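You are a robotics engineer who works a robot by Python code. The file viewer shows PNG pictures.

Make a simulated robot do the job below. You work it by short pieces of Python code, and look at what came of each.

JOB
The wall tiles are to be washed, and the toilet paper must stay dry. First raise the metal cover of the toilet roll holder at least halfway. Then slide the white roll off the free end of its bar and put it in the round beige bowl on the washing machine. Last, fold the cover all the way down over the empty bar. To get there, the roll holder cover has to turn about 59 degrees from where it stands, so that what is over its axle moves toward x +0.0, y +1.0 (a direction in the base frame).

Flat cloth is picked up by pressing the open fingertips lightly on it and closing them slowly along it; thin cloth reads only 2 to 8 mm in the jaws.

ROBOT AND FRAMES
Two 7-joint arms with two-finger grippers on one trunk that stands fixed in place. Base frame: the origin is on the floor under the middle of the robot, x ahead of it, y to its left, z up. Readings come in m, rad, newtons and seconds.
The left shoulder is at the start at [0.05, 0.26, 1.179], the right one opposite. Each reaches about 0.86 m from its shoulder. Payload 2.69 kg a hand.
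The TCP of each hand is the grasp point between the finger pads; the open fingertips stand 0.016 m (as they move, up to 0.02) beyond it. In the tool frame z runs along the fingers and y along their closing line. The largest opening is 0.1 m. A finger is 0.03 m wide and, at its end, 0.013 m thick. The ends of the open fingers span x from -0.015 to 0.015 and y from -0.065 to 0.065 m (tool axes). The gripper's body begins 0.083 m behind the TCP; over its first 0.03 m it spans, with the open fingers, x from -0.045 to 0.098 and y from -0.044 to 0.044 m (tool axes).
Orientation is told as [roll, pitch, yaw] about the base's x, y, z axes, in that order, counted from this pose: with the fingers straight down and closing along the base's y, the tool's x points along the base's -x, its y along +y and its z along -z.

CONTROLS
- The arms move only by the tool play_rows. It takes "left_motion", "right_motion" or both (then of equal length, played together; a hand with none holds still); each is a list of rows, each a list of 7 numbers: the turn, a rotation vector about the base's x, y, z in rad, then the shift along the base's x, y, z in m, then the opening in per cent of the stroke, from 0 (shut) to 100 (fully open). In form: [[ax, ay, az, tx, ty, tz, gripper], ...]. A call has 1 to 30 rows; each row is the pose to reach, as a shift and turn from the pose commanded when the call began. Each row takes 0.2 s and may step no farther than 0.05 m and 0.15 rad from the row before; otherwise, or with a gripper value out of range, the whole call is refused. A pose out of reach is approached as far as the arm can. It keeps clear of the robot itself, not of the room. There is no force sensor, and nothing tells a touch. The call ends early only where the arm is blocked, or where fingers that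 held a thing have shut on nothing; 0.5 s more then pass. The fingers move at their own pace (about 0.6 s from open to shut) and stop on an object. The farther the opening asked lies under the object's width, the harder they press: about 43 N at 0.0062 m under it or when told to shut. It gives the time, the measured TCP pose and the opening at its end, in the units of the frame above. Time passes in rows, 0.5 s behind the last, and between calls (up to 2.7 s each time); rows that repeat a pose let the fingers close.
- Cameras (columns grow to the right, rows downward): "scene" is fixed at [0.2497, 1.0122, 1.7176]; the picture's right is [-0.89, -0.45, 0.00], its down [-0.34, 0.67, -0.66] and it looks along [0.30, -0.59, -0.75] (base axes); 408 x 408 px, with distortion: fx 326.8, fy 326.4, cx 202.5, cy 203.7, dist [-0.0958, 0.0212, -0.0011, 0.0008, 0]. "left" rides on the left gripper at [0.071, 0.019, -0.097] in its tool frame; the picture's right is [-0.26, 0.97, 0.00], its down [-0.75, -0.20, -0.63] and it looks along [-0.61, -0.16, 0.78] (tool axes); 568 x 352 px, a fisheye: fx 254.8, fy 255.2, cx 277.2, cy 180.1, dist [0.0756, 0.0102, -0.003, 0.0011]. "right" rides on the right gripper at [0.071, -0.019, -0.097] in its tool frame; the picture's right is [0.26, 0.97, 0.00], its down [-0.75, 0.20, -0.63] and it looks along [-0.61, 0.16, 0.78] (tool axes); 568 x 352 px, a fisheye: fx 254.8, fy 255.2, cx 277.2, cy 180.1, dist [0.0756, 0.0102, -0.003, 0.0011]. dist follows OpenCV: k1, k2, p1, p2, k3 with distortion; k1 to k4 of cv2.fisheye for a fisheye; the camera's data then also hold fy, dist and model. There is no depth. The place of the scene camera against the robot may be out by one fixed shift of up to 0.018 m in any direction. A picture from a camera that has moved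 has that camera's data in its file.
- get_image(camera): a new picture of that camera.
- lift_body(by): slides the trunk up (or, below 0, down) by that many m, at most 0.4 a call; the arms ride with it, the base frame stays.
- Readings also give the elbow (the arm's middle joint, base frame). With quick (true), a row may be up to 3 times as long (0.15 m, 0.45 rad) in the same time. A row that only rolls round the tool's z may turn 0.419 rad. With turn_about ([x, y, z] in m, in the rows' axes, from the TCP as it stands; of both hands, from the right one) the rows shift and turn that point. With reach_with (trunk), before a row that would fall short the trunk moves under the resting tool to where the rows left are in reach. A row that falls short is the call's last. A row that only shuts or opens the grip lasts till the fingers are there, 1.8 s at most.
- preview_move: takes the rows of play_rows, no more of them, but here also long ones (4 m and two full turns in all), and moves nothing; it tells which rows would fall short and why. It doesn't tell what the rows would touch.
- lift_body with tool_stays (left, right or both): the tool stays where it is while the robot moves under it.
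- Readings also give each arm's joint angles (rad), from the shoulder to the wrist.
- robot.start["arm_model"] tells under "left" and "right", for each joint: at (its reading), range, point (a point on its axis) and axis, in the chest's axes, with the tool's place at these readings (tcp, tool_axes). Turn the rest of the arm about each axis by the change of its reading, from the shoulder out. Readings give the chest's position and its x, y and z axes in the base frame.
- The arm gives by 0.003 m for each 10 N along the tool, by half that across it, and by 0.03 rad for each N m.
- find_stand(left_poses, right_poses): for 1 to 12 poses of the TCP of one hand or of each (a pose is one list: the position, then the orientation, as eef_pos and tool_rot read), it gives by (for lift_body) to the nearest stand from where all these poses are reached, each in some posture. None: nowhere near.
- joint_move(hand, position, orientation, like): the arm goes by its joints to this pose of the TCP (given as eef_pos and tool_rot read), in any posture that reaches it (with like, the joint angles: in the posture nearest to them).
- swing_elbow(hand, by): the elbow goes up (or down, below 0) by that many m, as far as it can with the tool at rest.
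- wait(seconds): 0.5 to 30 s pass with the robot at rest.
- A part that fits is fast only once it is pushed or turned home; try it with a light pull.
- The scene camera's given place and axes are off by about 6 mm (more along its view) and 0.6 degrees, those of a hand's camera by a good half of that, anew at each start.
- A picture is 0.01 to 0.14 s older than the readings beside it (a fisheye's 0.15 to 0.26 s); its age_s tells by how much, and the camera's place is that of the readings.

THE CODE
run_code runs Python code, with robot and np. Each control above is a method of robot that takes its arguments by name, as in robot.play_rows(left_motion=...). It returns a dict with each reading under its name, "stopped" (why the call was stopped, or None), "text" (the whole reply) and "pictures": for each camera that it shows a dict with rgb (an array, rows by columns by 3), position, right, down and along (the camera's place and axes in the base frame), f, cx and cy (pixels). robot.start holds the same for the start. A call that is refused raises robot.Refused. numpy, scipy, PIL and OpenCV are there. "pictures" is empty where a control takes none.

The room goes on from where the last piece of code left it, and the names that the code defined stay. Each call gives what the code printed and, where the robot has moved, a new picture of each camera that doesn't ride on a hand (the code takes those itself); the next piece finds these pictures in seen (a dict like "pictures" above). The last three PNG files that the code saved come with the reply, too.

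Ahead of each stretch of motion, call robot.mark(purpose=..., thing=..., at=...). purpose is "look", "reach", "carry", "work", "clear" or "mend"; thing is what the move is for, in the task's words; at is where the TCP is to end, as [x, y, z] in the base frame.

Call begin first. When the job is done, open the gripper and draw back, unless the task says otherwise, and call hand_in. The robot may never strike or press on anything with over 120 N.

Request:
begin()

```text
The code runs in /workdir/runs/start0.
clock: 0.0
left_eef_pos: [0.2137, 0.3095, 1.2677]
left_tool_rot: [-0.001, 0.0, -0.001]
left_gripper_width: 0.1
left_joint angles: [0.368, 2.21, 0.503, 2.164, -0.52, 1.824, -2.353]
left_elbow: [-0.0069, 0.5201, 1.3768]
right_eef_pos: [0.3711, 0.06, 1.2016]
right_tool_rot: [0.001, 0.001, -0.001]
right_gripper_width: 0.1002
right_joint angles: [2.072, 0.035, -1.435, 1.477, -1.079, 1.751, -1.62]
right_elbow: [0.3395, -0.2525, 1.339]
trunk travel left (down, up): [-0.237, 0.086]
chest position: [-0.0001, 0.0006, 1.1783]
chest axes: [[1.0, 0.0, 0.0], [0.0, 1.0, 0.0], [0.0, 0.0, 1.0]]
at 0 s; pictures: scene
```

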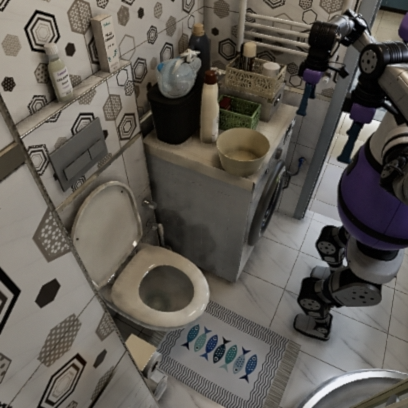

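```python
from PIL import Image
import cv2, json
print(robot.start.keys())
for k,v in robot.start.items():
    if k not in('pictures',): print(k, v)
P={}
for c in ['scene','left','right']:
    r=robot.get_image(camera=c)
    p=r['pictures'][c]; P[c]=p
    print(c,{k:v for k,v in p.items() if k!='rgb'})
    im=Image.fromarray(p['rgb']); s=3 if c=='scene' else 2
    im.resize((im.width*s,im.height*s),Image.LANCZOS).save(f'{c}0.png')
```

```text
dict_keys(['stopped', 'text', 'clock', 'left_eef_pos', 'left_tool_rot', 'left_gripper_width', 'left_joint angles', 'left_elbow', 'right_eef_pos', 'right_tool_rot', 'right_gripper_width', 'right_joint angles', 'right_elbow', 'trunk travel left (down, up)', 'chest position', 'chest axes', 'pictures', 'arm_model'])
stopped None
text clock: 0.0
left_eef_pos: [0.2137, 0.3095, 1.2677]
left_tool_rot: [-0.001, 0.0, -0.001]
left_gripper_width: 0.1
left_joint angles: [0.368, 2.21, 0.503, 2.164, -0.52, 1.824, -2.353]
left_elbow: [-0.0069, 0.5201, 1.3768]
right_eef_pos: [0.3711, 0.06, 1.2016]
right_tool_rot: [0.001, 0.001, -0.001]
right_gripper_width: 0.1002
right_joint angles: [2.072, 0.035, -1.435, 1.477, -1.079, 1.751, -1.62]
right_elbow: [0.3395, -0.2525, 1.339]
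trunk travel left (down, up): [-0.237, 0.086]
chest position: [-0.0001, 0.0006, 1.1783]
chest axes: [[1.0, 0.0, 0.0], [0.0, 1.0, 0.0], [0.0, 0.0, 1.0]]
clock 0.0
left_eef_pos [0.2137, 0.3095, 1.2677]
left_tool_rot [-0.001, 0.0, -0.001]
left_gripper_width 0.1
left_joint angles [0.368, 2.21, 0.503, 2.164, -0.52, 1.824, -2.353]
left_elbow [-0.0069, 0.5201, 1.3768]
right_eef_pos [0.3711, 0.06, 1.2016]
right_tool_rot [0.001, 0.001, -0.001]
right_gripper_width 0.1002
right_joint angles [2.072, 0.035, -1.435, 1.477, -1.079, 1.751, -1.62]
right_elbow [0.3395, -0.2525, 1.339]
trunk travel left (down, up) [-0.237, 0.086]
chest position [-0.0001, 0.0006, 1.1783]
chest axes [[1.0, 0.0, 0.0], [0.0, 1.0, 0.0], [0.0, 0.0, 1.0]]
arm_model {'left': {'at': [0.36861, 2.20924, 0.50318, 2.16473, -0.52081, 1.82335, -2.35288], 'range': [[-1.15192, 2.96706], [-0.40143, 2.56563], [-2.56563, 2.56563], [0.03491, 2.51327], [-2.86234, 2.86234], [-2.00713, 2.00713], [-3.00197, 3.00197]], 'point': [[0.05, 0.1914, 0.0], [0.05, 0.26, 0.0], [0.0287, 0.3395, 0.055], [-0.0073, 0.5192, 0.197], [0.0665, 0.4589, 0.2394], [0.2149, 0.3093, 0.2937], [0.2149, 0.3093, 0.2387]], 'axis': [[0.0, -1.0, 0.0], [0.9328, 0.0, 0.3603], [0.2148, -0.803, -0.556], [0.7033, 0.5222, -0.4825], [-0.6818, 0.6875, -0.2498], [0.7102, 0.704, -0.0007], [0.0006, 0.0004, 1.0]], 'slides': [False, False, False, False, False, False, False], 'tcp': [0.2148, 0.3092, 0.0887], 'tool_axes': [[-1.0, 0.0011, 0.0006], [0.0011, 1.0, -0.0004], [-0.0006, -0.0004, -1.0]]}, 'right': {'at': [2.07101, 0.0356, -1.43449, 1.47707, -1.07949, 1.75039, -1.61897], 'range': [[-1.15192, 2.96706], [-0.40143, 2.56563], [-2.56563, 2.56563], [0.03491, 2.51327], [-2.86234, 2.86234], [-2.00713, 2.00713], [-3.00197, 3.00197]], 'point': [[0.05, -0.1914, 0.0], [0.05, -0.26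, 0.0], [0.1368, -0.2635, 0.0474], [0.3387, -0.2519, 0.1609], [0.3612, -0.1539, 0.1886], [0.3716, 0.0599, 0.2279], [0.3716, 0.06, 0.1729]], 'axis': [[0.0, -1.0, 0.0], [0.4795, 0.0, -0.8775], [0.877, -0.0355, 0.4792], [-0.4793, -0.1357, 0.8671], [0.048, 0.9824, 0.1803], [-0.9988, 0.0488, -0.0003], [0.0004, 0.0016, -1.0]], 'slides': [False, False, False, False, False, False, False], 'tcp': [0.3717, 0.0602, 0.0229], 'tool_axes': [[-1.0, 0.0006, -0.0004], [0.0006, 1.0, 0.0016], [0.0004, 0.0016, -1.0]]}}
scene {'position': array([0.2497, 1.0122, 1.7176]), 'right': array([-0.8919, -0.4523,  0.    ]), 'down': array([-0.3387,  0.6678, -0.6628]), 'along': array([ 0.2998, -0.5911, -0.7488]), 'f': 326.8, 'cx': 202.5, 'cy': 203.7, 'fy': 326.4, 'dist': array([-0.0958,  0.0212, -0.0011,  0.0008,  0.    ]), 'model': 'radial', 'age_s': 0.039}
left {'position': array([0.1439, 0.3289, 1.364 ]), 'right': array([2.588e-01, 9.659e-01, 6.000e-04]), 'down': array([ 0.7512, -0.2017,  0.6284]), 'along': array([ 0.6072, -0.1623, -0.7778]), 'f': 254.8, 'cx': 277.2, 'cy': 180.1, 'fy': 255.2, 'dist': array([ 0.0756,  0.0102, -0.003 ,  0.0011]), 'model': 'fisheye', 'age_s': 0.184}
right {'position': array([0.3024, 0.0406, 1.3001]), 'right': array([-0.2572,  0.9663,  0.0021]), 'down': array([0.7511, 0.1985, 0.6296]), 'along': array([ 0.608 ,  0.1635, -0.7769]), 'f': 254.8, 'cx': 277.2, 'cy': 180.1, 'fy': 255.2, 'dist': array([ 0.0756,  0.0102, -0.003 ,  0.0011]), 'model': 'fisheye', 'age_s': 0.161}
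at 0 s; pictures: scene0.png, left0.png, right0.png
```

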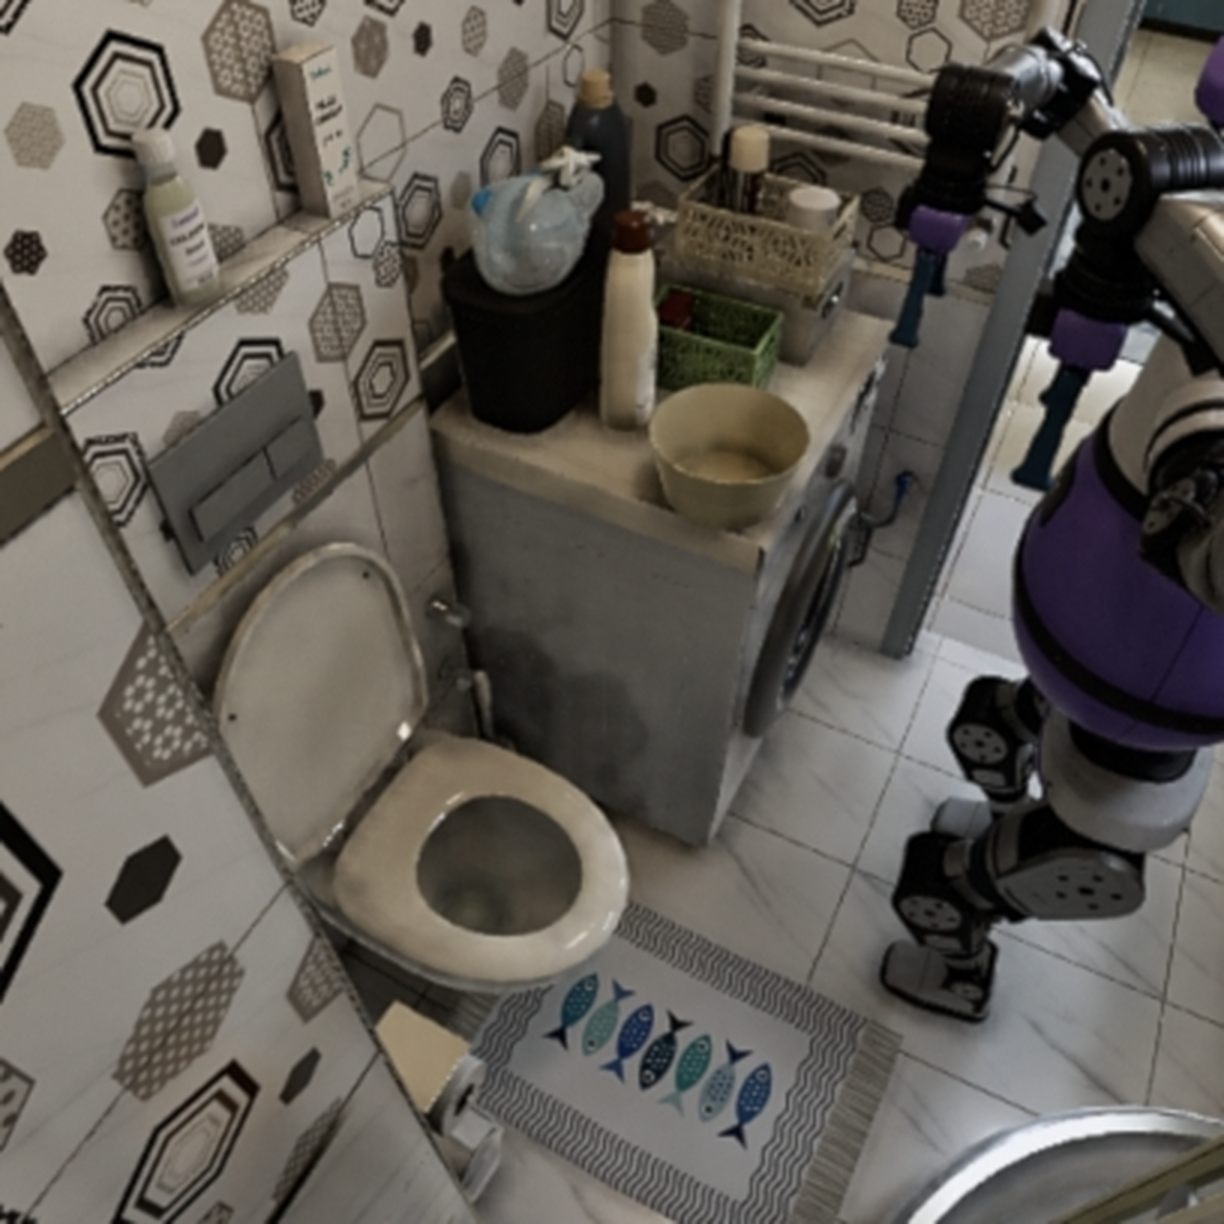

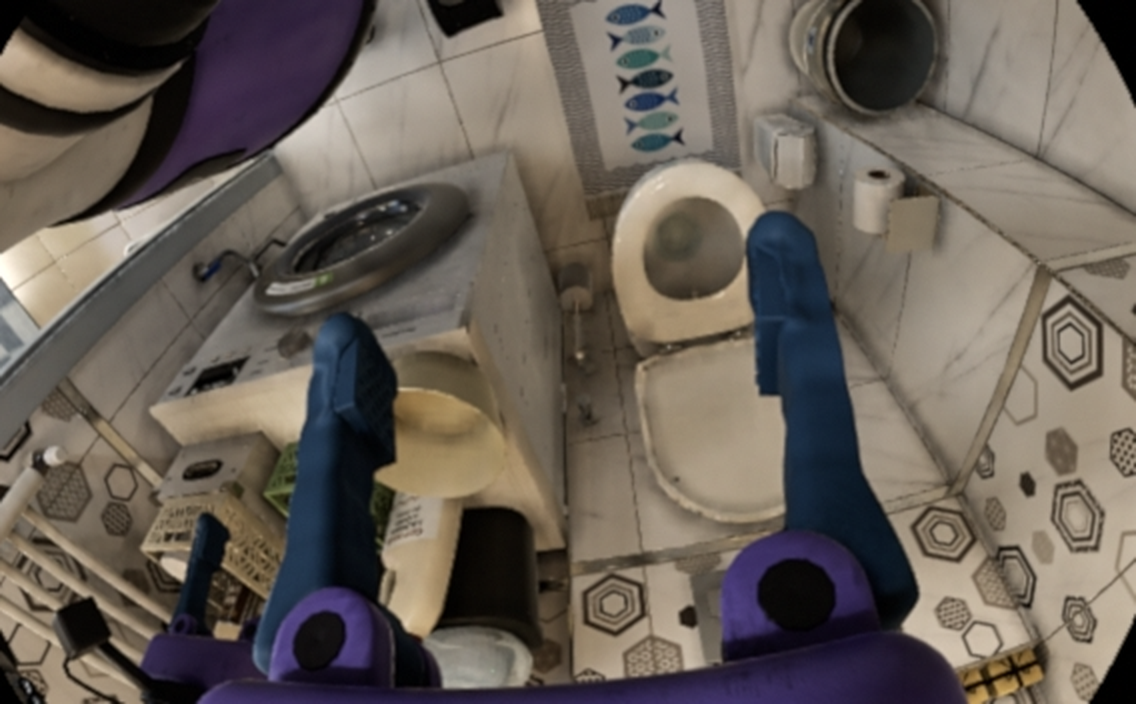

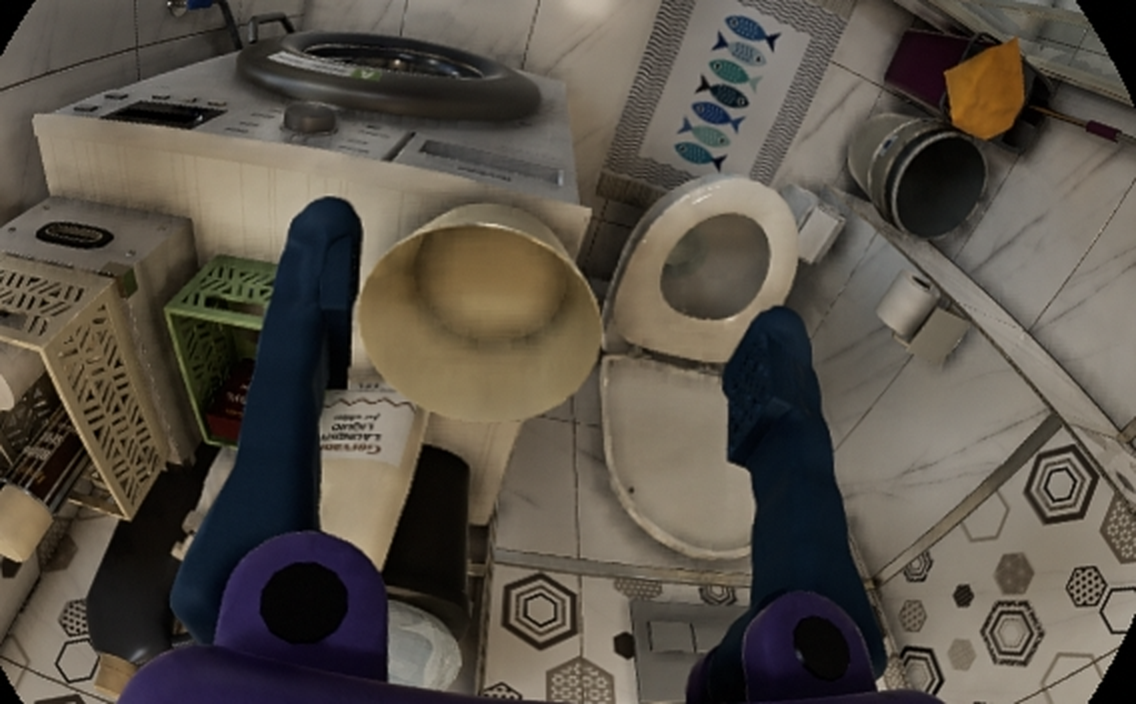

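```python
from scipy.spatial.transform import Rotation as Rot
def ray(p,u,v):
    K=np.array([[p['f'],0,p['cx']],[0,p['fy'],p['cy']],[0,0,1.]])
    pt=np.array([[[u,v]]],float)
    if p['model']=='fisheye': n=cv2.fisheye.undistortPoints(pt,K,np.array(p['dist'],float))[0,0]
    else: n=cv2.undistortPoints(pt,K,np.array(p['dist'],float))[0,0]
    d=p['right']*n[0]+p['down']*n[1]+p['along']
    return np.array(p['position']),d/np.linalg.norm(d)
def proj(p,X):
    X=np.atleast_2d(X).astype(float)-p['position']
    c=np.stack([X@p['right'],X@p['down'],X@p['along']],1)
    if p['model']=='fisheye':
        r=np.hypot(c[:,0],c[:,1]); th=np.arctan2(r,c[:,2]); k=p['dist']
        td=th*(1+k[0]*th**2+k[1]*th**4+k[2]*th**6+k[3]*th**8)
        return np.stack([p['f']*td*c[:,0]/r+p['cx'],p['fy']*td*c[:,1]/r+p['cy']],1)
    K=np.array([[p['f'],0,p['cx']],[0,p['fy'],p['cy']],[0,0,1.]])
    return cv2.projectPoints(c,np.zeros(3),np.zeros(3),K,np.array(p['dist'],float))[0][:,0]
def tri(obs):
    A=np.zeros((3,3));b=np.zeros(3);rs=[]
    for p,u,v in obs:
        o,d=ray(p,u,v);M=np.eye(3)-np.outer(d,d);A+=M;b+=M@o;rs.append((o,M))
    X=np.linalg.solve(A,b)
    return X,[float(np.linalg.norm(M@(X-o))) for o,M in rs]
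def onplane(p,u,v,ax,val):
    o,d=ray(p,u,v);return o+d*(val-o[ax])/d[ax]
def crop(p,box,s,name,gamma=1.0,pts=None,lines=None):
    a=p['rgb']
    if gamma!=1: a=(255*(a/255.)**gamma).astype(np.uint8)
    im=Image.fromarray(a).crop(box);im=im.resize((im.width*s,im.height*s),Image.BICUBIC)
    a=np.array(im)
    f=lambda q:(int((q[0]-box[0]+.5)*s),int((q[1]-box[1]+.5)*s))
    if pts is not None:
        for q in proj(p,np.array(pts)): cv2.circle(a,f(q),3,(255,0,0),-1)
    if lines is not None:
        for L in lines:
            q=proj(p,np.array(L))
            for i in range(len(q)-1): cv2.line(a,f(q[i]),f(q[i+1]),(0,255,0),1,cv2.LINE_AA)
    st=10 if s>=6 else (20 if s>=3 else 50)
    for x in range((box[0]//st+1)*st,box[2],st):
        X=int((x-box[0]+.5)*s);cv2.line(a,(X,0),(X,8),(255,255,0),1);cv2.putText(a,str(x),(X-12,20),0,.4,(255,255,0),1)
    for y in range((box[1]//st+1)*st,box[3],st):
        Y=int((y-box[1]+.5)*s);cv2.line(a,(0,Y),(8,Y),(255,255,0),1);cv2.putText(a,str(y),(10,Y+4),0,.4,(255,255,0),1)
    Image.fromarray(a).save(name)
crop(P['scene'],(110,320,190,408),12,'a.png')
crop(P['left'],(405,65,495,145),12,'b.png')
crop(P['right'],(420,115,510,195),12,'c.png')
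```

```text
at 0 s; pictures: a.png, b.png, c.png
```

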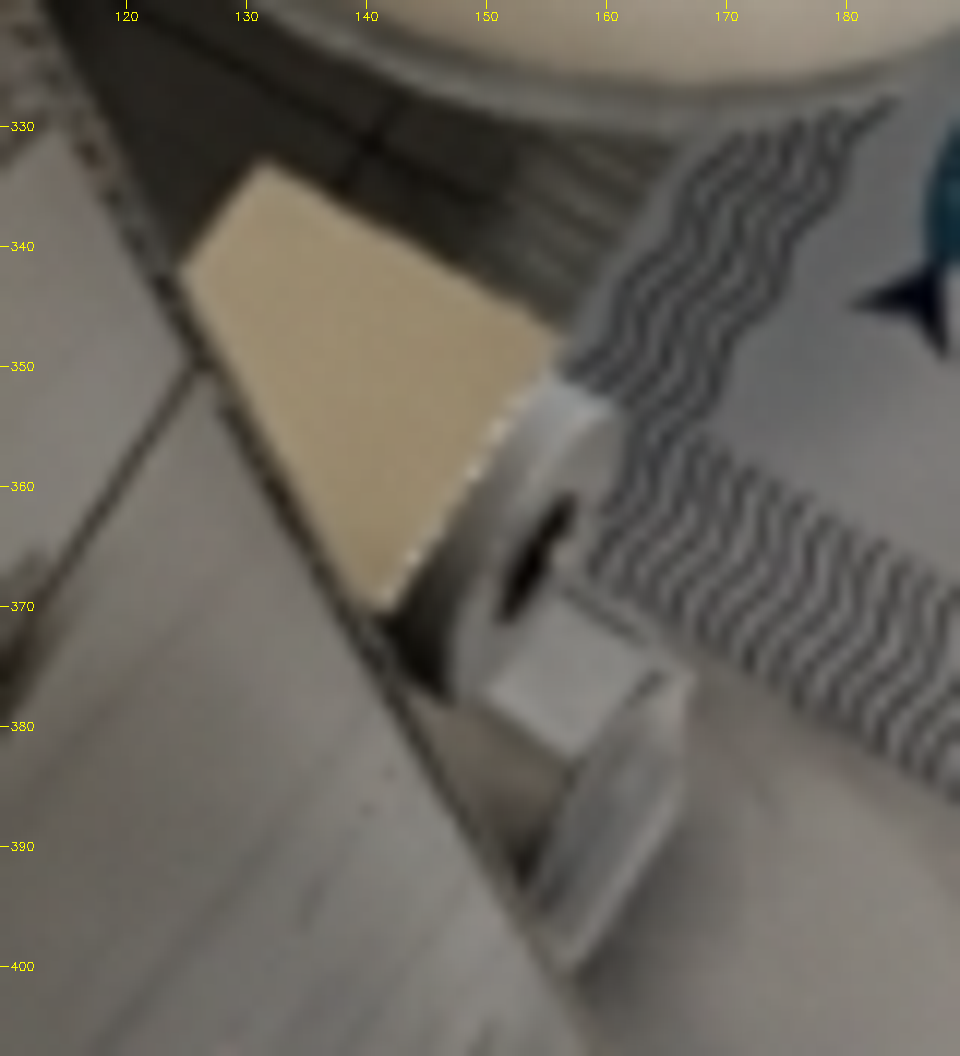

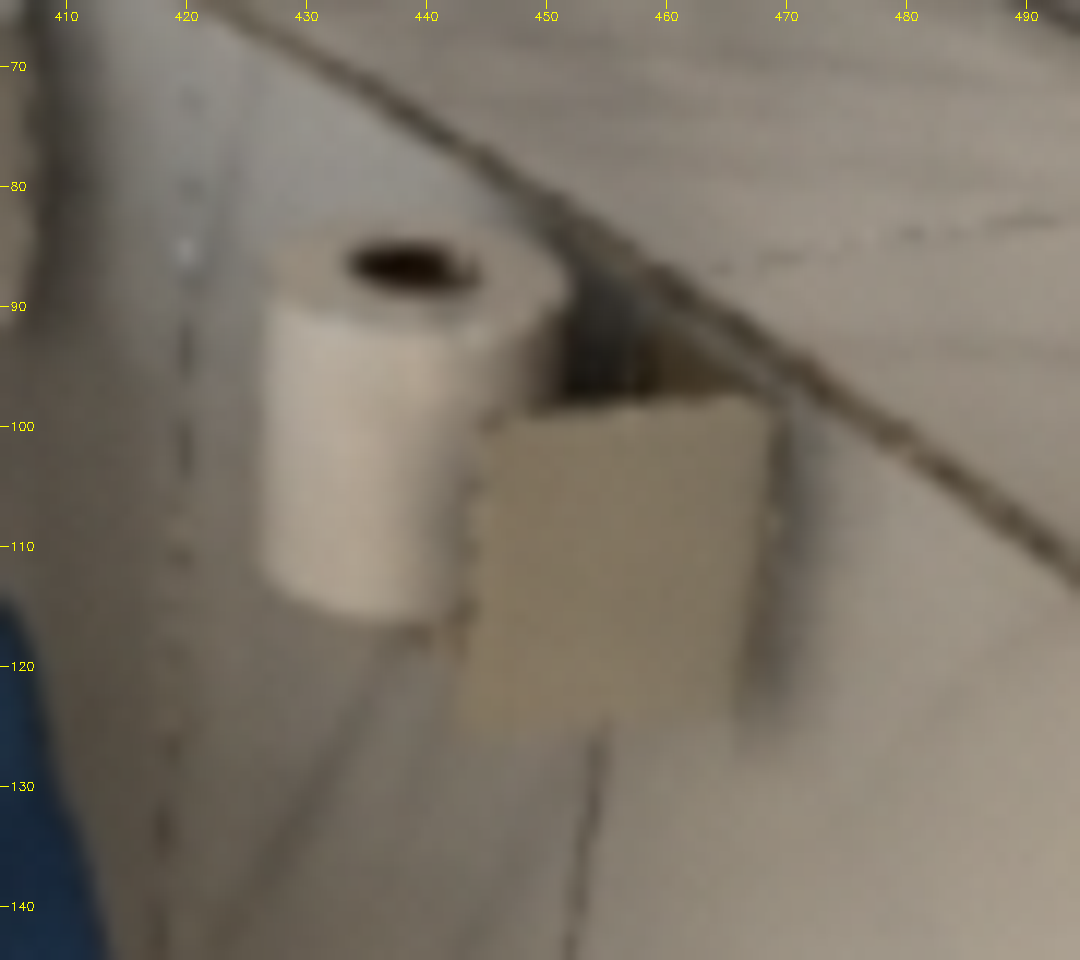

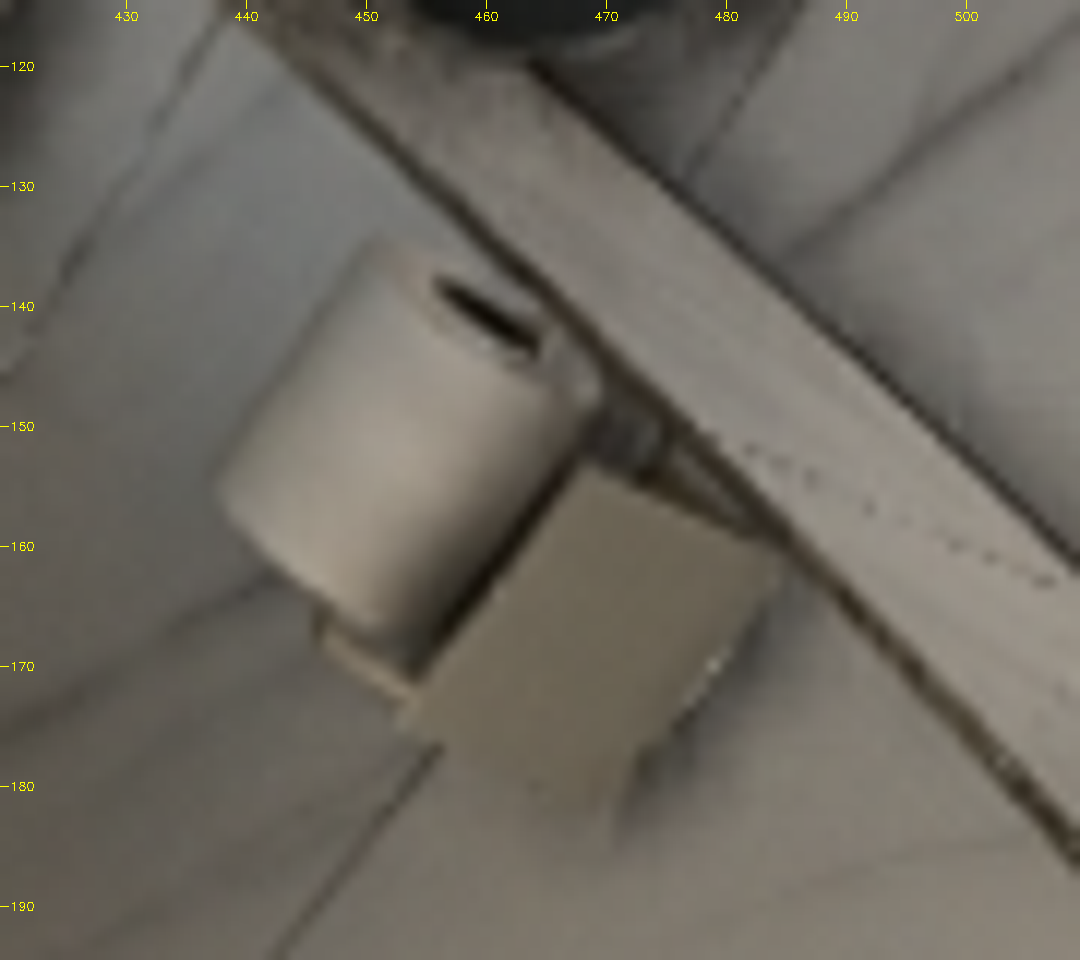

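```python
np.set_printoptions(precision=4,suppress=True)
S,L,R=P['scene'],P['left'],P['right']
for n,o in dict(A=[(S,156.5,348.5),(L,444.5,100),(R,468,153)],B=[(S,131.5,332.5),(L,442.5,126),(R,452.5,174.5)],
 C=[(L,469,97.5),(R,484.5,160)],D=[(L,465.5,124.5),(R,470,184)],H=[(S,154.3,365.8),(L,438.5,86.8),(R,460,140.8)]).items():
    print(n,*tri(o), tri(o[-2:])[0])
crop(S,(190,100,300,200),9,'a.png')
crop(L,(170,150,290,270),8,'b.png')
crop(R,(160,80,320,230),6,'c.png')
```

```text
A [0.5229 0.7869 0.6535] [0.005095731061393275, 0.0035384420743448685, 0.002430757095666862] [0.5186 0.7836 0.6569]
B [0.6189 0.7836 0.6584] [0.007220027828158769, 0.005385653600566603, 0.0018667285454644674] [0.6177 0.7876 0.6535]
C [0.5179 0.8714 0.6665] [0.00010346109875350589, 0.00010346109875363185] [0.5179 0.8714 0.6665]
D [0.6154 0.8654 0.6811] [0.0052948638483325365, 0.005294863848332546] [0.6154 0.8654 0.6811]
H [0.5214 0.8199 0.5566] [0.00816159139820889, 0.006553570361720718, 0.0024030262401421947] [0.5172 0.8199 0.5563]
at 0 s; pictures: a.png, b.png, c.png
```

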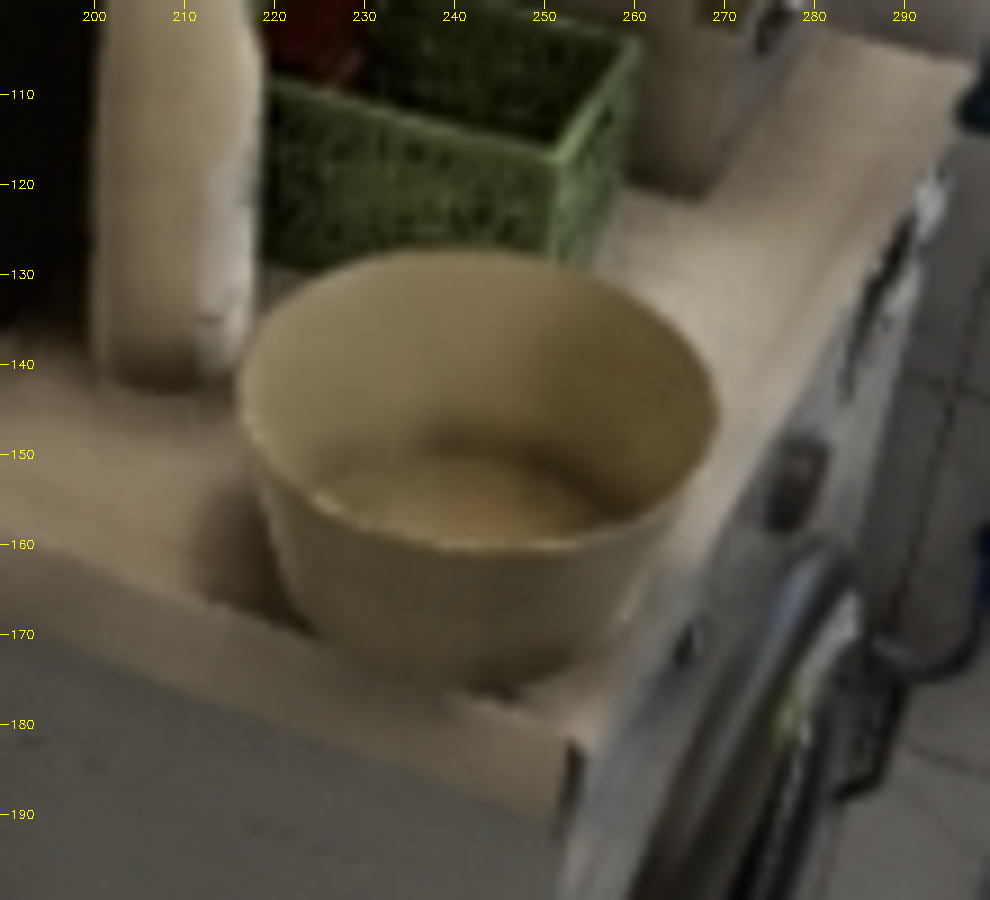

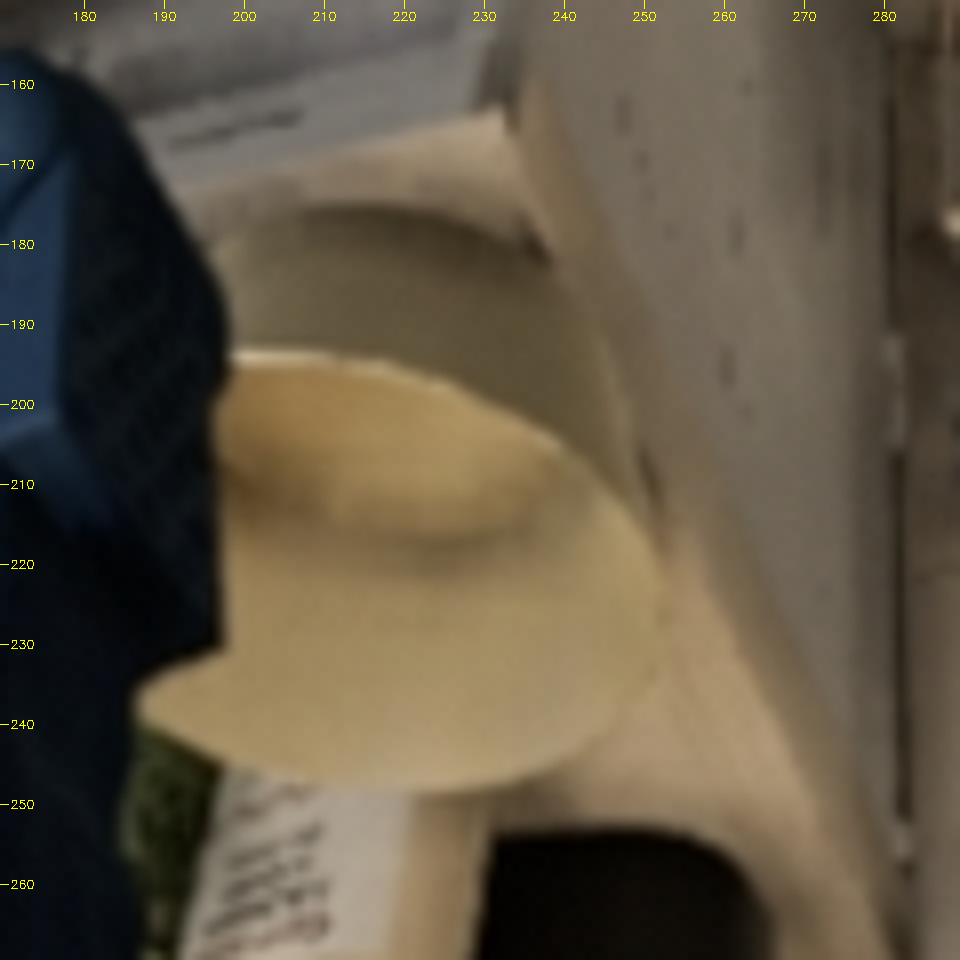

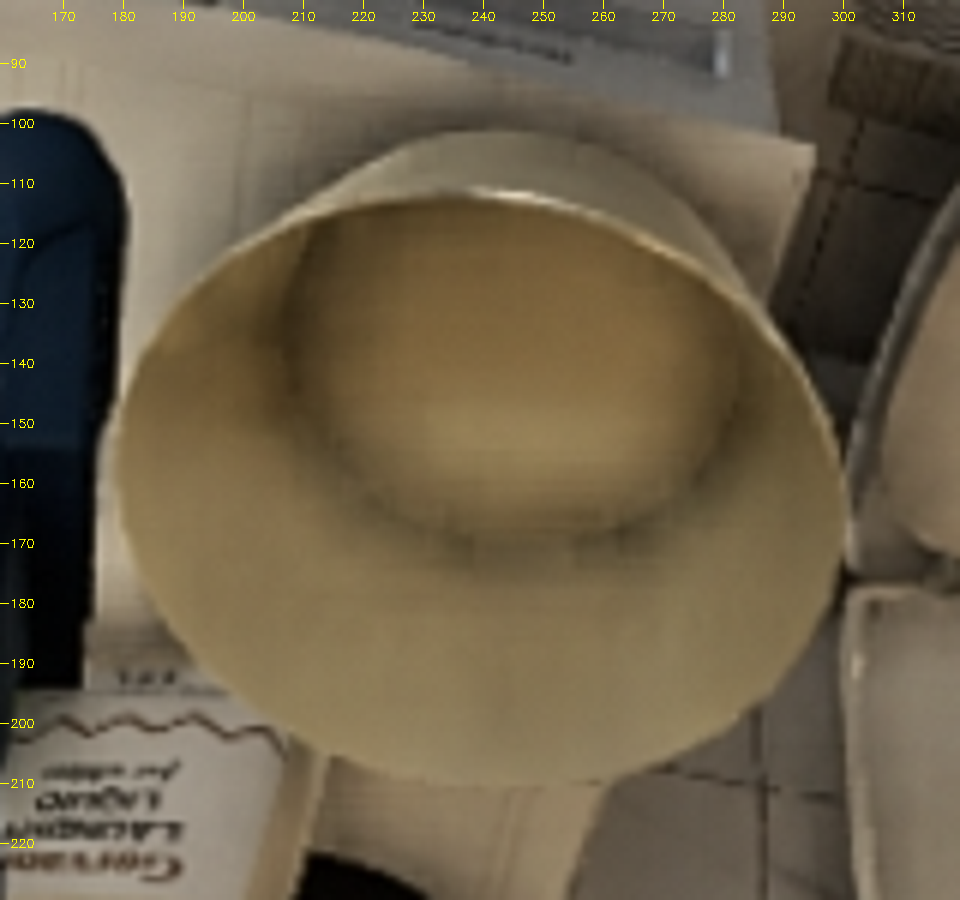

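```python
from scipy.optimize import least_squares
rim={'scene':[(216,143),(222,133),(240,127.3),(258,131.5),(269.3,145),(262,156),(244,160.3),(226,155.5)],
'left':[(200,194),(220,196),(239,205),(252,224),(243,242),(222,248.5),(200,245.5)],
'right':[(179,155),(190,128),(210,115),(243,111.5),(270,121),(292,140),(301,165),(288,195),(262,209),(215,205.5),(190,188)]}
def res(q):
    return [np.hypot(*(onplane(P[c],u,v,2,q[2])[:2]-q[:2]))-q[3] for c in rim for u,v in rim[c]]
s=least_squares(res,[.5,0,.95,.1]);print(s.x,np.round(s.fun,3))
print('wm corner',tri([(S,253.5,182.5),(L,232.5,163.5),(R,295.3,103.5)]))
for z in (.84,.85,.86,.87):
    pts=np.array([onplane(R,u,v,2,z) for u,v in [(207.5,135),(215,155),(245,170),(270,163),(283,142)]])
    s2=least_squares(lambda q:np.hypot(*(pts[:,:2]-q[:2]).T)-q[2],[.5,0,.06]);print(z,s2.x)
# wall corner edge
for p,uv in [(L,(425,66)),(L,(494,112)),(R,(440,116)),(R,(509,185))]:
    print([onplane(p,*uv,1,y) for y in (.87,.88,.89)])
print(robot.find_stand(left_poses=[[.52,.79,.66,0,0,0]]))
```

```text
[0.572  0.0448 0.939  0.105 ] [-0.006 -0.014 -0.012 -0.008  0.001  0.004  0.005 -0.    -0.001 -0.003
 -0.004 -0.005 -0.003  0.002  0.006  0.004  0.003  0.001 -0.    -0.002
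 -0.     0.003  0.005  0.007  0.009  0.009]
wm corner (array([0.4777, 0.1229, 0.8295]), [0.0020481794809926305, 0.002686831347213874, 0.0021352399043411867])
0.84 [0.5746 0.0449 0.0791]
0.85 [0.5687 0.0448 0.0774]
0.86 [0.5628 0.0447 0.0757]
0.87 [0.5569 0.0446 0.074 ]
[array([0.5016, 0.87  , 0.3563]), array([0.5082, 0.88  , 0.3377]), array([0.5148, 0.89  , 0.319 ])]
[array([0.5079, 0.87  , 0.7949]), array([0.5147, 0.88  , 0.7843]), array([0.5214, 0.89  , 0.7738])]
[array([0.5137, 0.87  , 0.3212]), array([0.5163, 0.88  , 0.3094]), array([0.5188, 0.89  , 0.2976])]
[array([0.5144, 0.87  , 0.8107]), array([0.5169, 0.88  , 0.8048]), array([0.5195, 0.89  , 0.7989])]
{'stopped': None, 'text': 'by: None', 'by': None, 'pictures': {}}
at 0 s; pictures: scene
```

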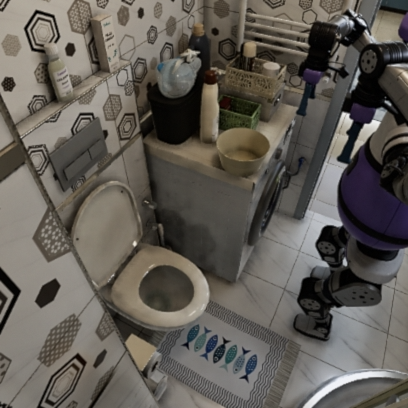

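```python
R0=np.diag([-1.,1,-1])
def rpy2R(r): return Rot.from_euler('xyz',r).as_matrix()@R0
def R2rpy(M): return Rot.from_matrix(M@R0.T).as_euler('xyz')
AM=robot.start['arm_model']['left']
def fk(q,cz,AM=AM):
    T=np.eye(4);pts=[]
    for i in range(7):
        a=np.array(AM['axis'][i]);a=a/np.linalg.norm(a);p=np.array(AM['point'][i])
        pts.append(T[:3,:3]@p+T[:3,3])
        M=Rot.from_rotvec(a*(q[i]-AM['at'][i])).as_matrix()
        E=np.eye(4);E[:3,:3]=M;E[:3,3]=p-M@p;T=T@E
    o=np.array([0,0,cz])
    return T[:3,:3]@np.array(AM['tcp'])+T[:3,3]+o,T[:3,:3]@np.array(AM['tool_axes']).T,np.array(pts)+o
lo,hi=np.array(AM['range']).T
def ik(p,M,cz,q0,w=1e-3):
    def f(q):
        a,b,_=fk(q,cz);return np.r_[a-p,.2*Rot.from_matrix(b@M.T).as_rotvec(),w*(q-q0)]
    s=least_squares(f,np.clip(q0,lo+.01,hi-.01),bounds=(lo,hi));return s.x,np.linalg.norm(s.fun[:6])
def unit(v): v=np.array(v,float);return v/np.linalg.norm(v)
def frame(z,y):
    z=unit(z);y=np.array(y,float);y=unit(y-z*(y@z));return np.stack([np.cross(y,z),y,z],1)
def gframe(al,ph):
    al,ph=np.radians([al,ph])  # al: angle from the bar's axis, ph: dip in the y-z plane
    return frame([np.cos(al),np.sin(al)*np.cos(ph),-np.sin(al)*np.sin(ph)],[0,np.sin(ph),np.cos(ph)])
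pp=np.array(AM['point']);print(np.linalg.norm(pp[3]-pp[1]),np.linalg.norm(pp[5]-pp[3]))
q0=np.array(AM['at'])
for x in (.535,.545,.555):
  for al in (30,35,40,45,50):
    M=gframe(al,34);p=np.array([x,.82,.557])
    q,e=ik(p,M,.9413,q0)
    print(x,al,round(e,4),q.round(2),robot.find_stand(left_poses=[list(p)+list(R2rpy(M))])['by'])
def circ(c,r,ax=0,n=40):
    t=np.linspace(0,2*np.pi,n);o=np.zeros((n,3));i,j=[k for k in range(3) if k!=ax];o[:,i]=r*np.cos(t);o[:,j]=r*np.sin(t);return o+c
ls=[circ([.52,.82,.557],.044),circ([.62,.82,.557],.044),circ([.52,.82,.557],.02)]
crop(S,(110,320,190,408),10,'a.png',lines=ls);crop(L,(405,65,495,145),10,'b.png',lines=ls);crop(R,(420,115,510,195),10,'c.png',lines=ls)
```

```text
0.33057061272895993 0.3205959138853769
0.535 30 0.0134 [ 0.77  0.84 -1.02  0.03 -2.86 -0.53 -3.  ] None
0.535 35 0.0123 [ 0.79  0.83 -1.04  0.03 -2.86 -0.44 -3.  ] None
0.535 40 0.0148 [ 0.81  0.82 -1.06  0.03 -2.86 -0.34 -3.  ] None
0.535 45 0.017 [ 0.66  1.01 -0.93  0.52 -2.86  0.03 -3.  ] None
0.535 50 0.0155 [ 0.67  1.01 -0.93  0.57 -2.86  0.18 -3.  ] None
0.545 30 0.0145 [ 0.78  0.83 -1.03  0.03 -2.86 -0.5  -3.  ] None
0.545 35 0.0108 [ 0.81  0.82 -1.05  0.03 -2.86 -0.41 -3.  ] None
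0.545 40 0.011 [ 0.83  0.8  -1.07  0.03 -2.86 -0.31 -3.  ] None
0.545 45 0.015 [ 0.73  0.95 -0.99  0.4  -2.86 -0.02 -3.  ] None
0.545 50 0.0137 [ 0.73  0.97 -0.99  0.48 -2.86  0.15 -3.  ] None
0.555 30 0.0168 [ 0.8   0.82 -1.05  0.03 -2.86 -0.48 -3.  ] None
0.555 35 0.0112 [ 0.82  0.81 -1.07  0.03 -2.86 -0.39 -3.  ] None
0.555 40 0.0085 [ 0.85  0.79 -1.08  0.03 -2.86 -0.29 -3.  ] None
0.555 45 0.0086 [ 0.87  0.78 -1.1   0.03 -2.86 -0.18 -3.  ] None
0.555 50 0.0112 [ 0.81  0.89 -1.05  0.34 -2.86  0.09 -3.  ] None
at 0 s; pictures: scene, a.png, b.png, c.png
```

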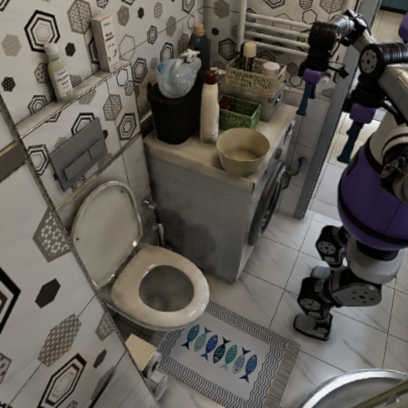

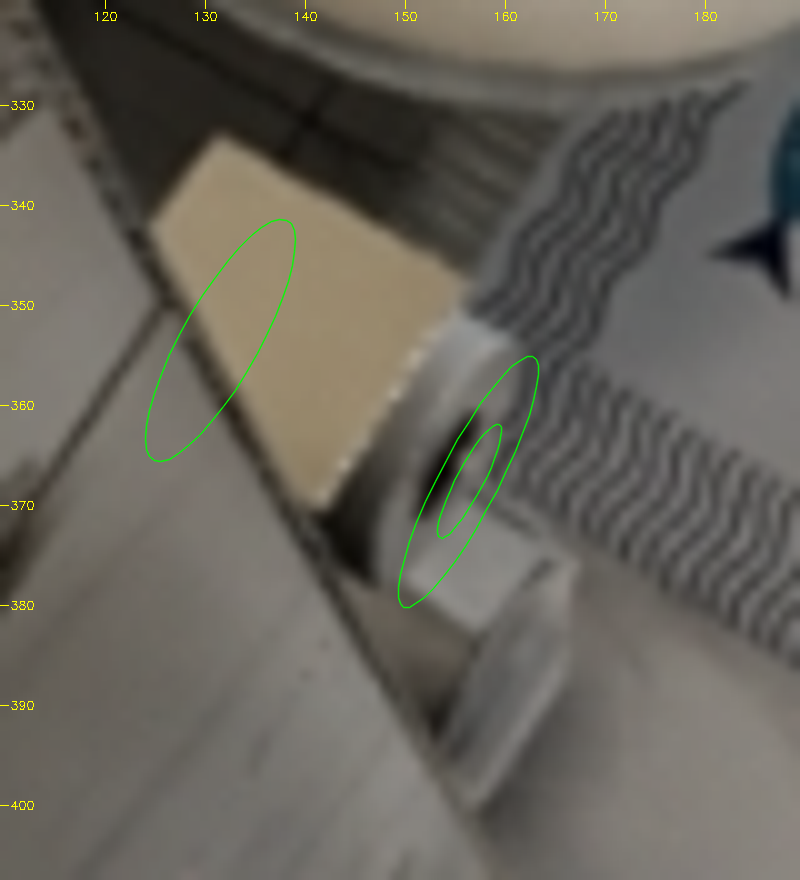

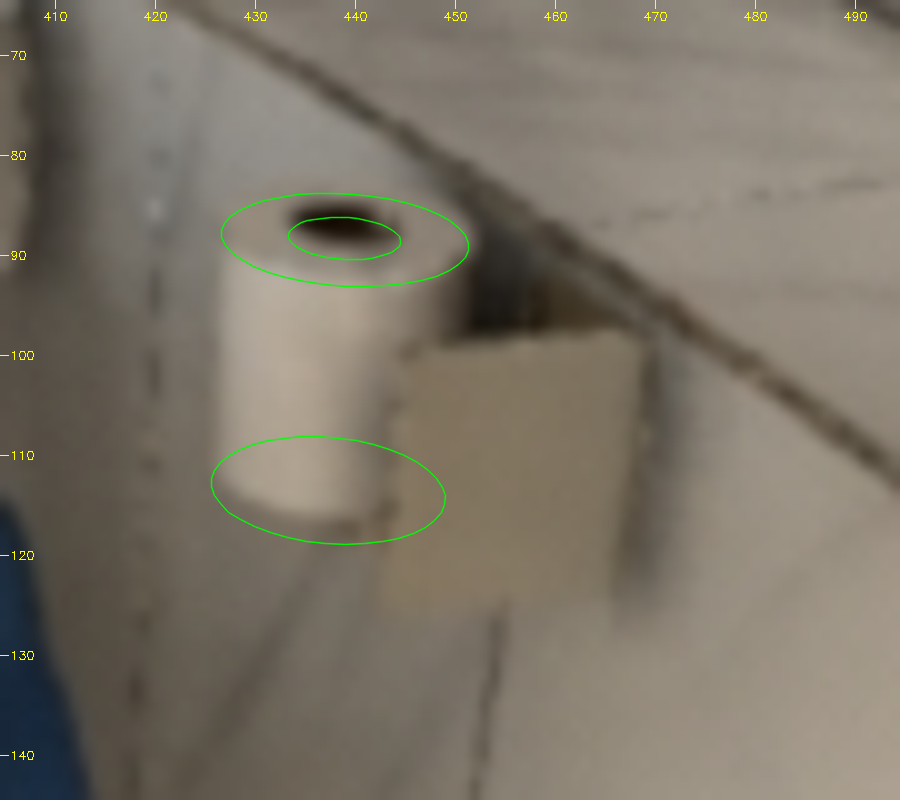

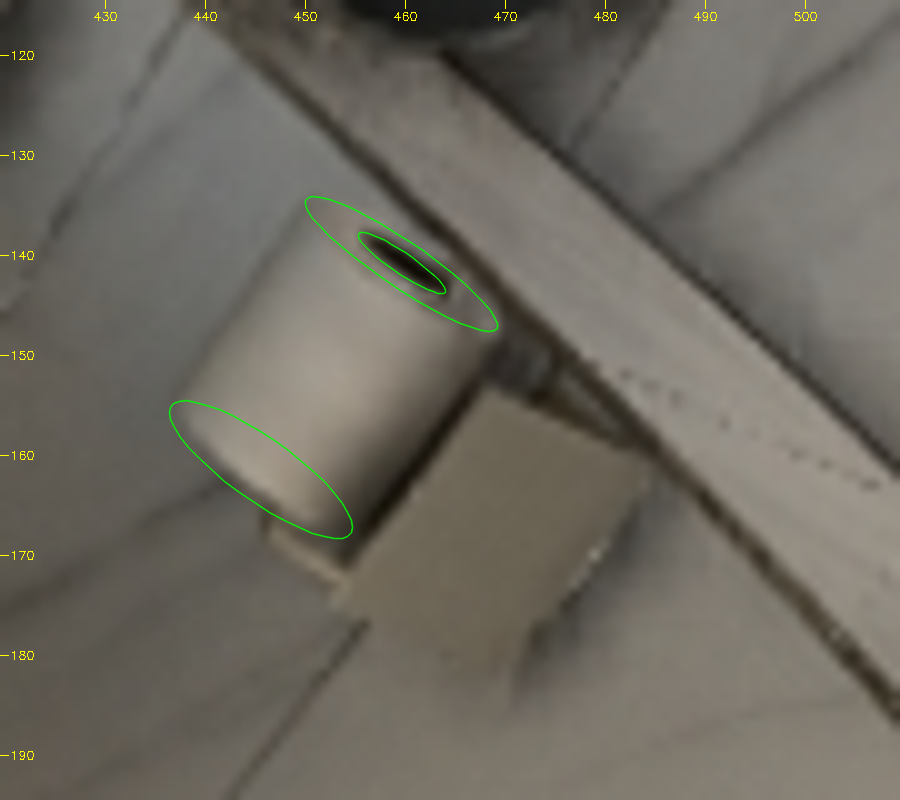

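```python
rng=np.random.default_rng(0)
FL=np.diag([-1.,-1,1])
def ikall(p,M,cz,n=14):
    out=[]
    for i in range(n):
        q,e=ik(p,M,cz,rng.uniform(lo,hi)*np.array([.6,.6,1,.5,1,.5,1]),w=1e-4)
        if e<1e-3: out.append(q)
    return out
p=np.array([.54,.82,.557])
for fl in (0,1):
    M=gframe(48,34)@(FL if fl else np.eye(3))
    print('flip',fl,R2rpy(M))
    for q in ikall(p,M,.9413): print(q.round(2),fk(q,.9413)[2][3])
    for x in (.50,.52,.54,.55,.56):
        print(x,[(al,robot.find_stand(left_poses=[[x,.82,.557]+list(R2rpy(gframe(al,34)@(FL if fl else np.eye(3))))])['by']) for al in (35,45,55,65,75)])
```

```text
flip 0 [ 1.1061 -0.3835 -0.6412]
[ 0.89  0.47  1.64  0.58 -2.86  0.4   0.54] [0.2718 0.4265 0.7613]
[ 1.07  0.51  2.11  0.58  0.1  -0.43 -3.  ] [0.2891 0.4375 0.7977]
[ 0.66  1.01 -1.01  0.58 -0.41 -0.19  0.88] [0.175  0.5302 0.7976]
[ 0.79  0.47  1.38  0.58 -2.77  0.37  0.77] [0.2555 0.4278 0.7441]
[ 0.89  0.47  1.64  0.58 -2.86  0.4   0.54] [0.2717 0.4265 0.7613]
[ 0.57  0.97 -0.72  0.58  2.86  0.17 -2.6 ] [0.1699 0.5243 0.7831]
[ 0.56  0.96 -0.68  0.58 -0.25 -0.16  0.47] [0.1693 0.523  0.7805]
[ 0.71  1.02 -1.15  0.58 -0.45 -0.2   1.02] [0.1783 0.5321 0.8042]
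[ 0.49  0.7   0.3   0.58 -2.69  0.2   1.97] [0.1831 0.478  0.7314]
[ 1.17  0.59  2.45  0.58 -0.04 -0.44  3.  ] [0.2899 0.4541 0.8228]
0.5 [(35, None), (45, None), (55, None), (65, None), (75, None)]
0.52 [(35, None), (45, None), (55, None), (65, None), (75, None)]
0.54 [(35, None), (45, None), (55, None), (65, None), (75, None)]
0.55 [(35, None), (45, None), (55, None), (65, None), (75, None)]
0.56 [(35, None), (45, None), (55, None), (65, None), (75, None)]
flip 1 [-1.1061  0.3835  2.5004]
[ 0.6   0.98 -0.81  0.58 -0.33 -0.17 -2.49] [0.1712 0.5264 0.7877]
[ 1.06  1.02 -2.07  0.58  2.64  0.29  1.72] [0.2097 0.531  0.8397]
[ 0.57  0.97 -0.72  0.58  2.86  0.17  0.54] [0.1699 0.5243 0.783 ]
[ 0.8   0.47  1.39  0.58 -2.77  0.37 -2.38] [0.2562 0.4277 0.7447]
[ 0.96  0.48  1.81  0.58  0.22 -0.42  0.39] [0.2799 0.4285 0.7739]
[ 1.03  0.5   2.01  0.58  0.14 -0.43  0.22] [0.287  0.4339 0.79  ]
[ 0.82  0.47  1.44  0.58  0.35 -0.38  0.71] [0.2598 0.427  0.748 ]
[ 0.49  0.88 -0.31  0.58  0.04 -0.15  3.  ] [0.168  0.5101 0.7602]
[ 0.75  0.48  1.26  0.58  0.41 -0.36  0.88] [0.2471 0.4303 0.7377]
[ 0.47  0.8  -0.02  0.58 -2.86  0.17 -0.66] [0.1721 0.4961 0.7448]
0.5 [(35, None), (45, None), (55, None), (65, None), (75, None)]
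0.52 [(35, None), (45, None), (55, None), (65, None), (75, None)]
0.54 [(35, None), (45, None), (55, None), (65, None), (75, None)]
0.55 [(35, None), (45, None), (55, None), (65, None), (75, None)]
0.56 [(35, None), (45, None), (55, None), (65, None), (75, None)]
at 0 s; pictures: scene
```

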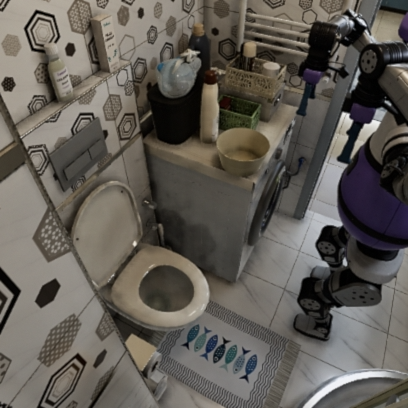

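```python
sh=np.array([.05,.26,.9413]);d=unit(p-sh)
for fl in (0,1):
    M=gframe(52,34)@(FL if fl else np.eye(3))
    print(fl,[(r,robot.find_stand(left_poses=[list(sh+d*r)+list(R2rpy(M))])['by']) for r in (.6,.65,.7,.74,.76,.78,.8,.82,.84)])
st=robot.start
pc=np.array(st['left_eef_pos']);Mc=rpy2R(st['left_tool_rot'])
for fl in (0,1):
  for r in (.7,.8,.84):
    M=gframe(52,34)@(FL if fl else np.eye(3))
    rows=[list(Rot.from_matrix(M@Mc.T).as_rotvec())+list(sh+d*r-pc)+[100]]
    try: print(fl,r,robot.preview_move(left_motion=rows)['text'])
    except robot.Refused as e: print(e)
```

```text
0 [(0.6, -0.1), (0.65, -0.1), (0.7, -0.2), (0.74, -0.2), (0.76, -0.2), (0.78, -0.2), (0.8, -0.2), (0.82, None), (0.84, None)]
1 [(0.6, -0.1), (0.65, -0.1), (0.7, -0.2), (0.74, -0.2), (0.76, -0.2), (0.78, -0.2), (0.8, -0.2), (0.82, None), (0.84, None)]
0 0.7 left hand would fall short: row 1 (row 1: joint 5 at its end (1 is at the shoulder); short by 0.238 m and 0.349 rad; another posture of the arm reaches the last pose; with reach_with the robot looks for a place from which the rows are in reach)
0 0.8 left hand would fall short: row 1 (row 1: joint 5 at its end (1 is at the shoulder); short by 0.237 m and 0.332 rad; the last pose is in reach with the trunk moved by -0.15 m; with reach_with the robot looks for a place from which the rows are in reach)
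0 0.84 left hand would fall short: row 1 (row 1: joint 5 at its end (1 is at the shoulder); short by 0.252 m and 0.332 rad; no clear posture reaches the last pose from here; with reach_with the robot looks for a place from which the rows are in reach)
1 0.7 every row is in reach
1 0.8 left hand would fall short: row 1 (row 1: joint 7 at its end (1 is at the shoulder); short by 0.096 m and 0.314 rad; the last pose is in reach with the trunk moved by -0.15 m; with reach_with the robot looks for a place from which the rows are in reach)
1 0.84 left hand would fall short: row 1 (row 1: joint 7 at its end (1 is at the shoulder); short by 0.134 m and 0.401 rad; no clear posture reaches the last pose from here; with reach_with the robot looks for a place from which the rows are in reach)
at 0 s; pictures: scene
```

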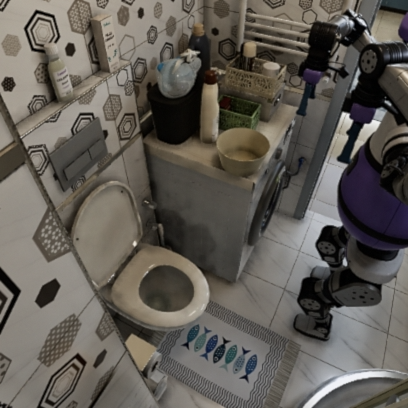

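```python
robot.mark(purpose='reach',thing='metal cover of the toilet roll holder',at=[0.214,0.31,1.031])
st=robot.lift_body(by=-0.237)
print(st['text'])
def snap(c='left'):
    return robot.get_image(camera=c)['pictures'][c]
L1=snap('left');R1=snap('right')
crop(L1,(0,0,568,352),2,'a.png');crop(R1,(0,0,568,352),2,'b.png')
```

```text
clock: 3.4
left_eef_pos: [0.2151, 0.3083, 1.0315]
left_tool_rot: [-0.001, 0.002, -0.001]
left_gripper_width: 0.1
left_joint angles: [0.367, 2.211, 0.504, 2.162, -0.52, 1.826, -2.353]
left_elbow: [-0.0085, 0.5207, 1.1423]
right_eef_pos: [0.3713, 0.06, 0.965]
right_tool_rot: [0.001, 0.001, -0.001]
right_gripper_width: 0.1002
right_joint angles: [2.072, 0.035, -1.433, 1.473, -1.08, 1.752, -1.62]
right_elbow: [0.3398, -0.2547, 1.1015]
trunk travel left (down, up): [0.0, 0.323]
chest position: [0.0004, -0.0002, 0.9412]
chest axes: [[1.0, 0.0, 0.0], [0.0, 1.0, 0.0], [0.0, 0.0, 1.0]]
at 3 s; pictures: scene, a.png, b.png
```

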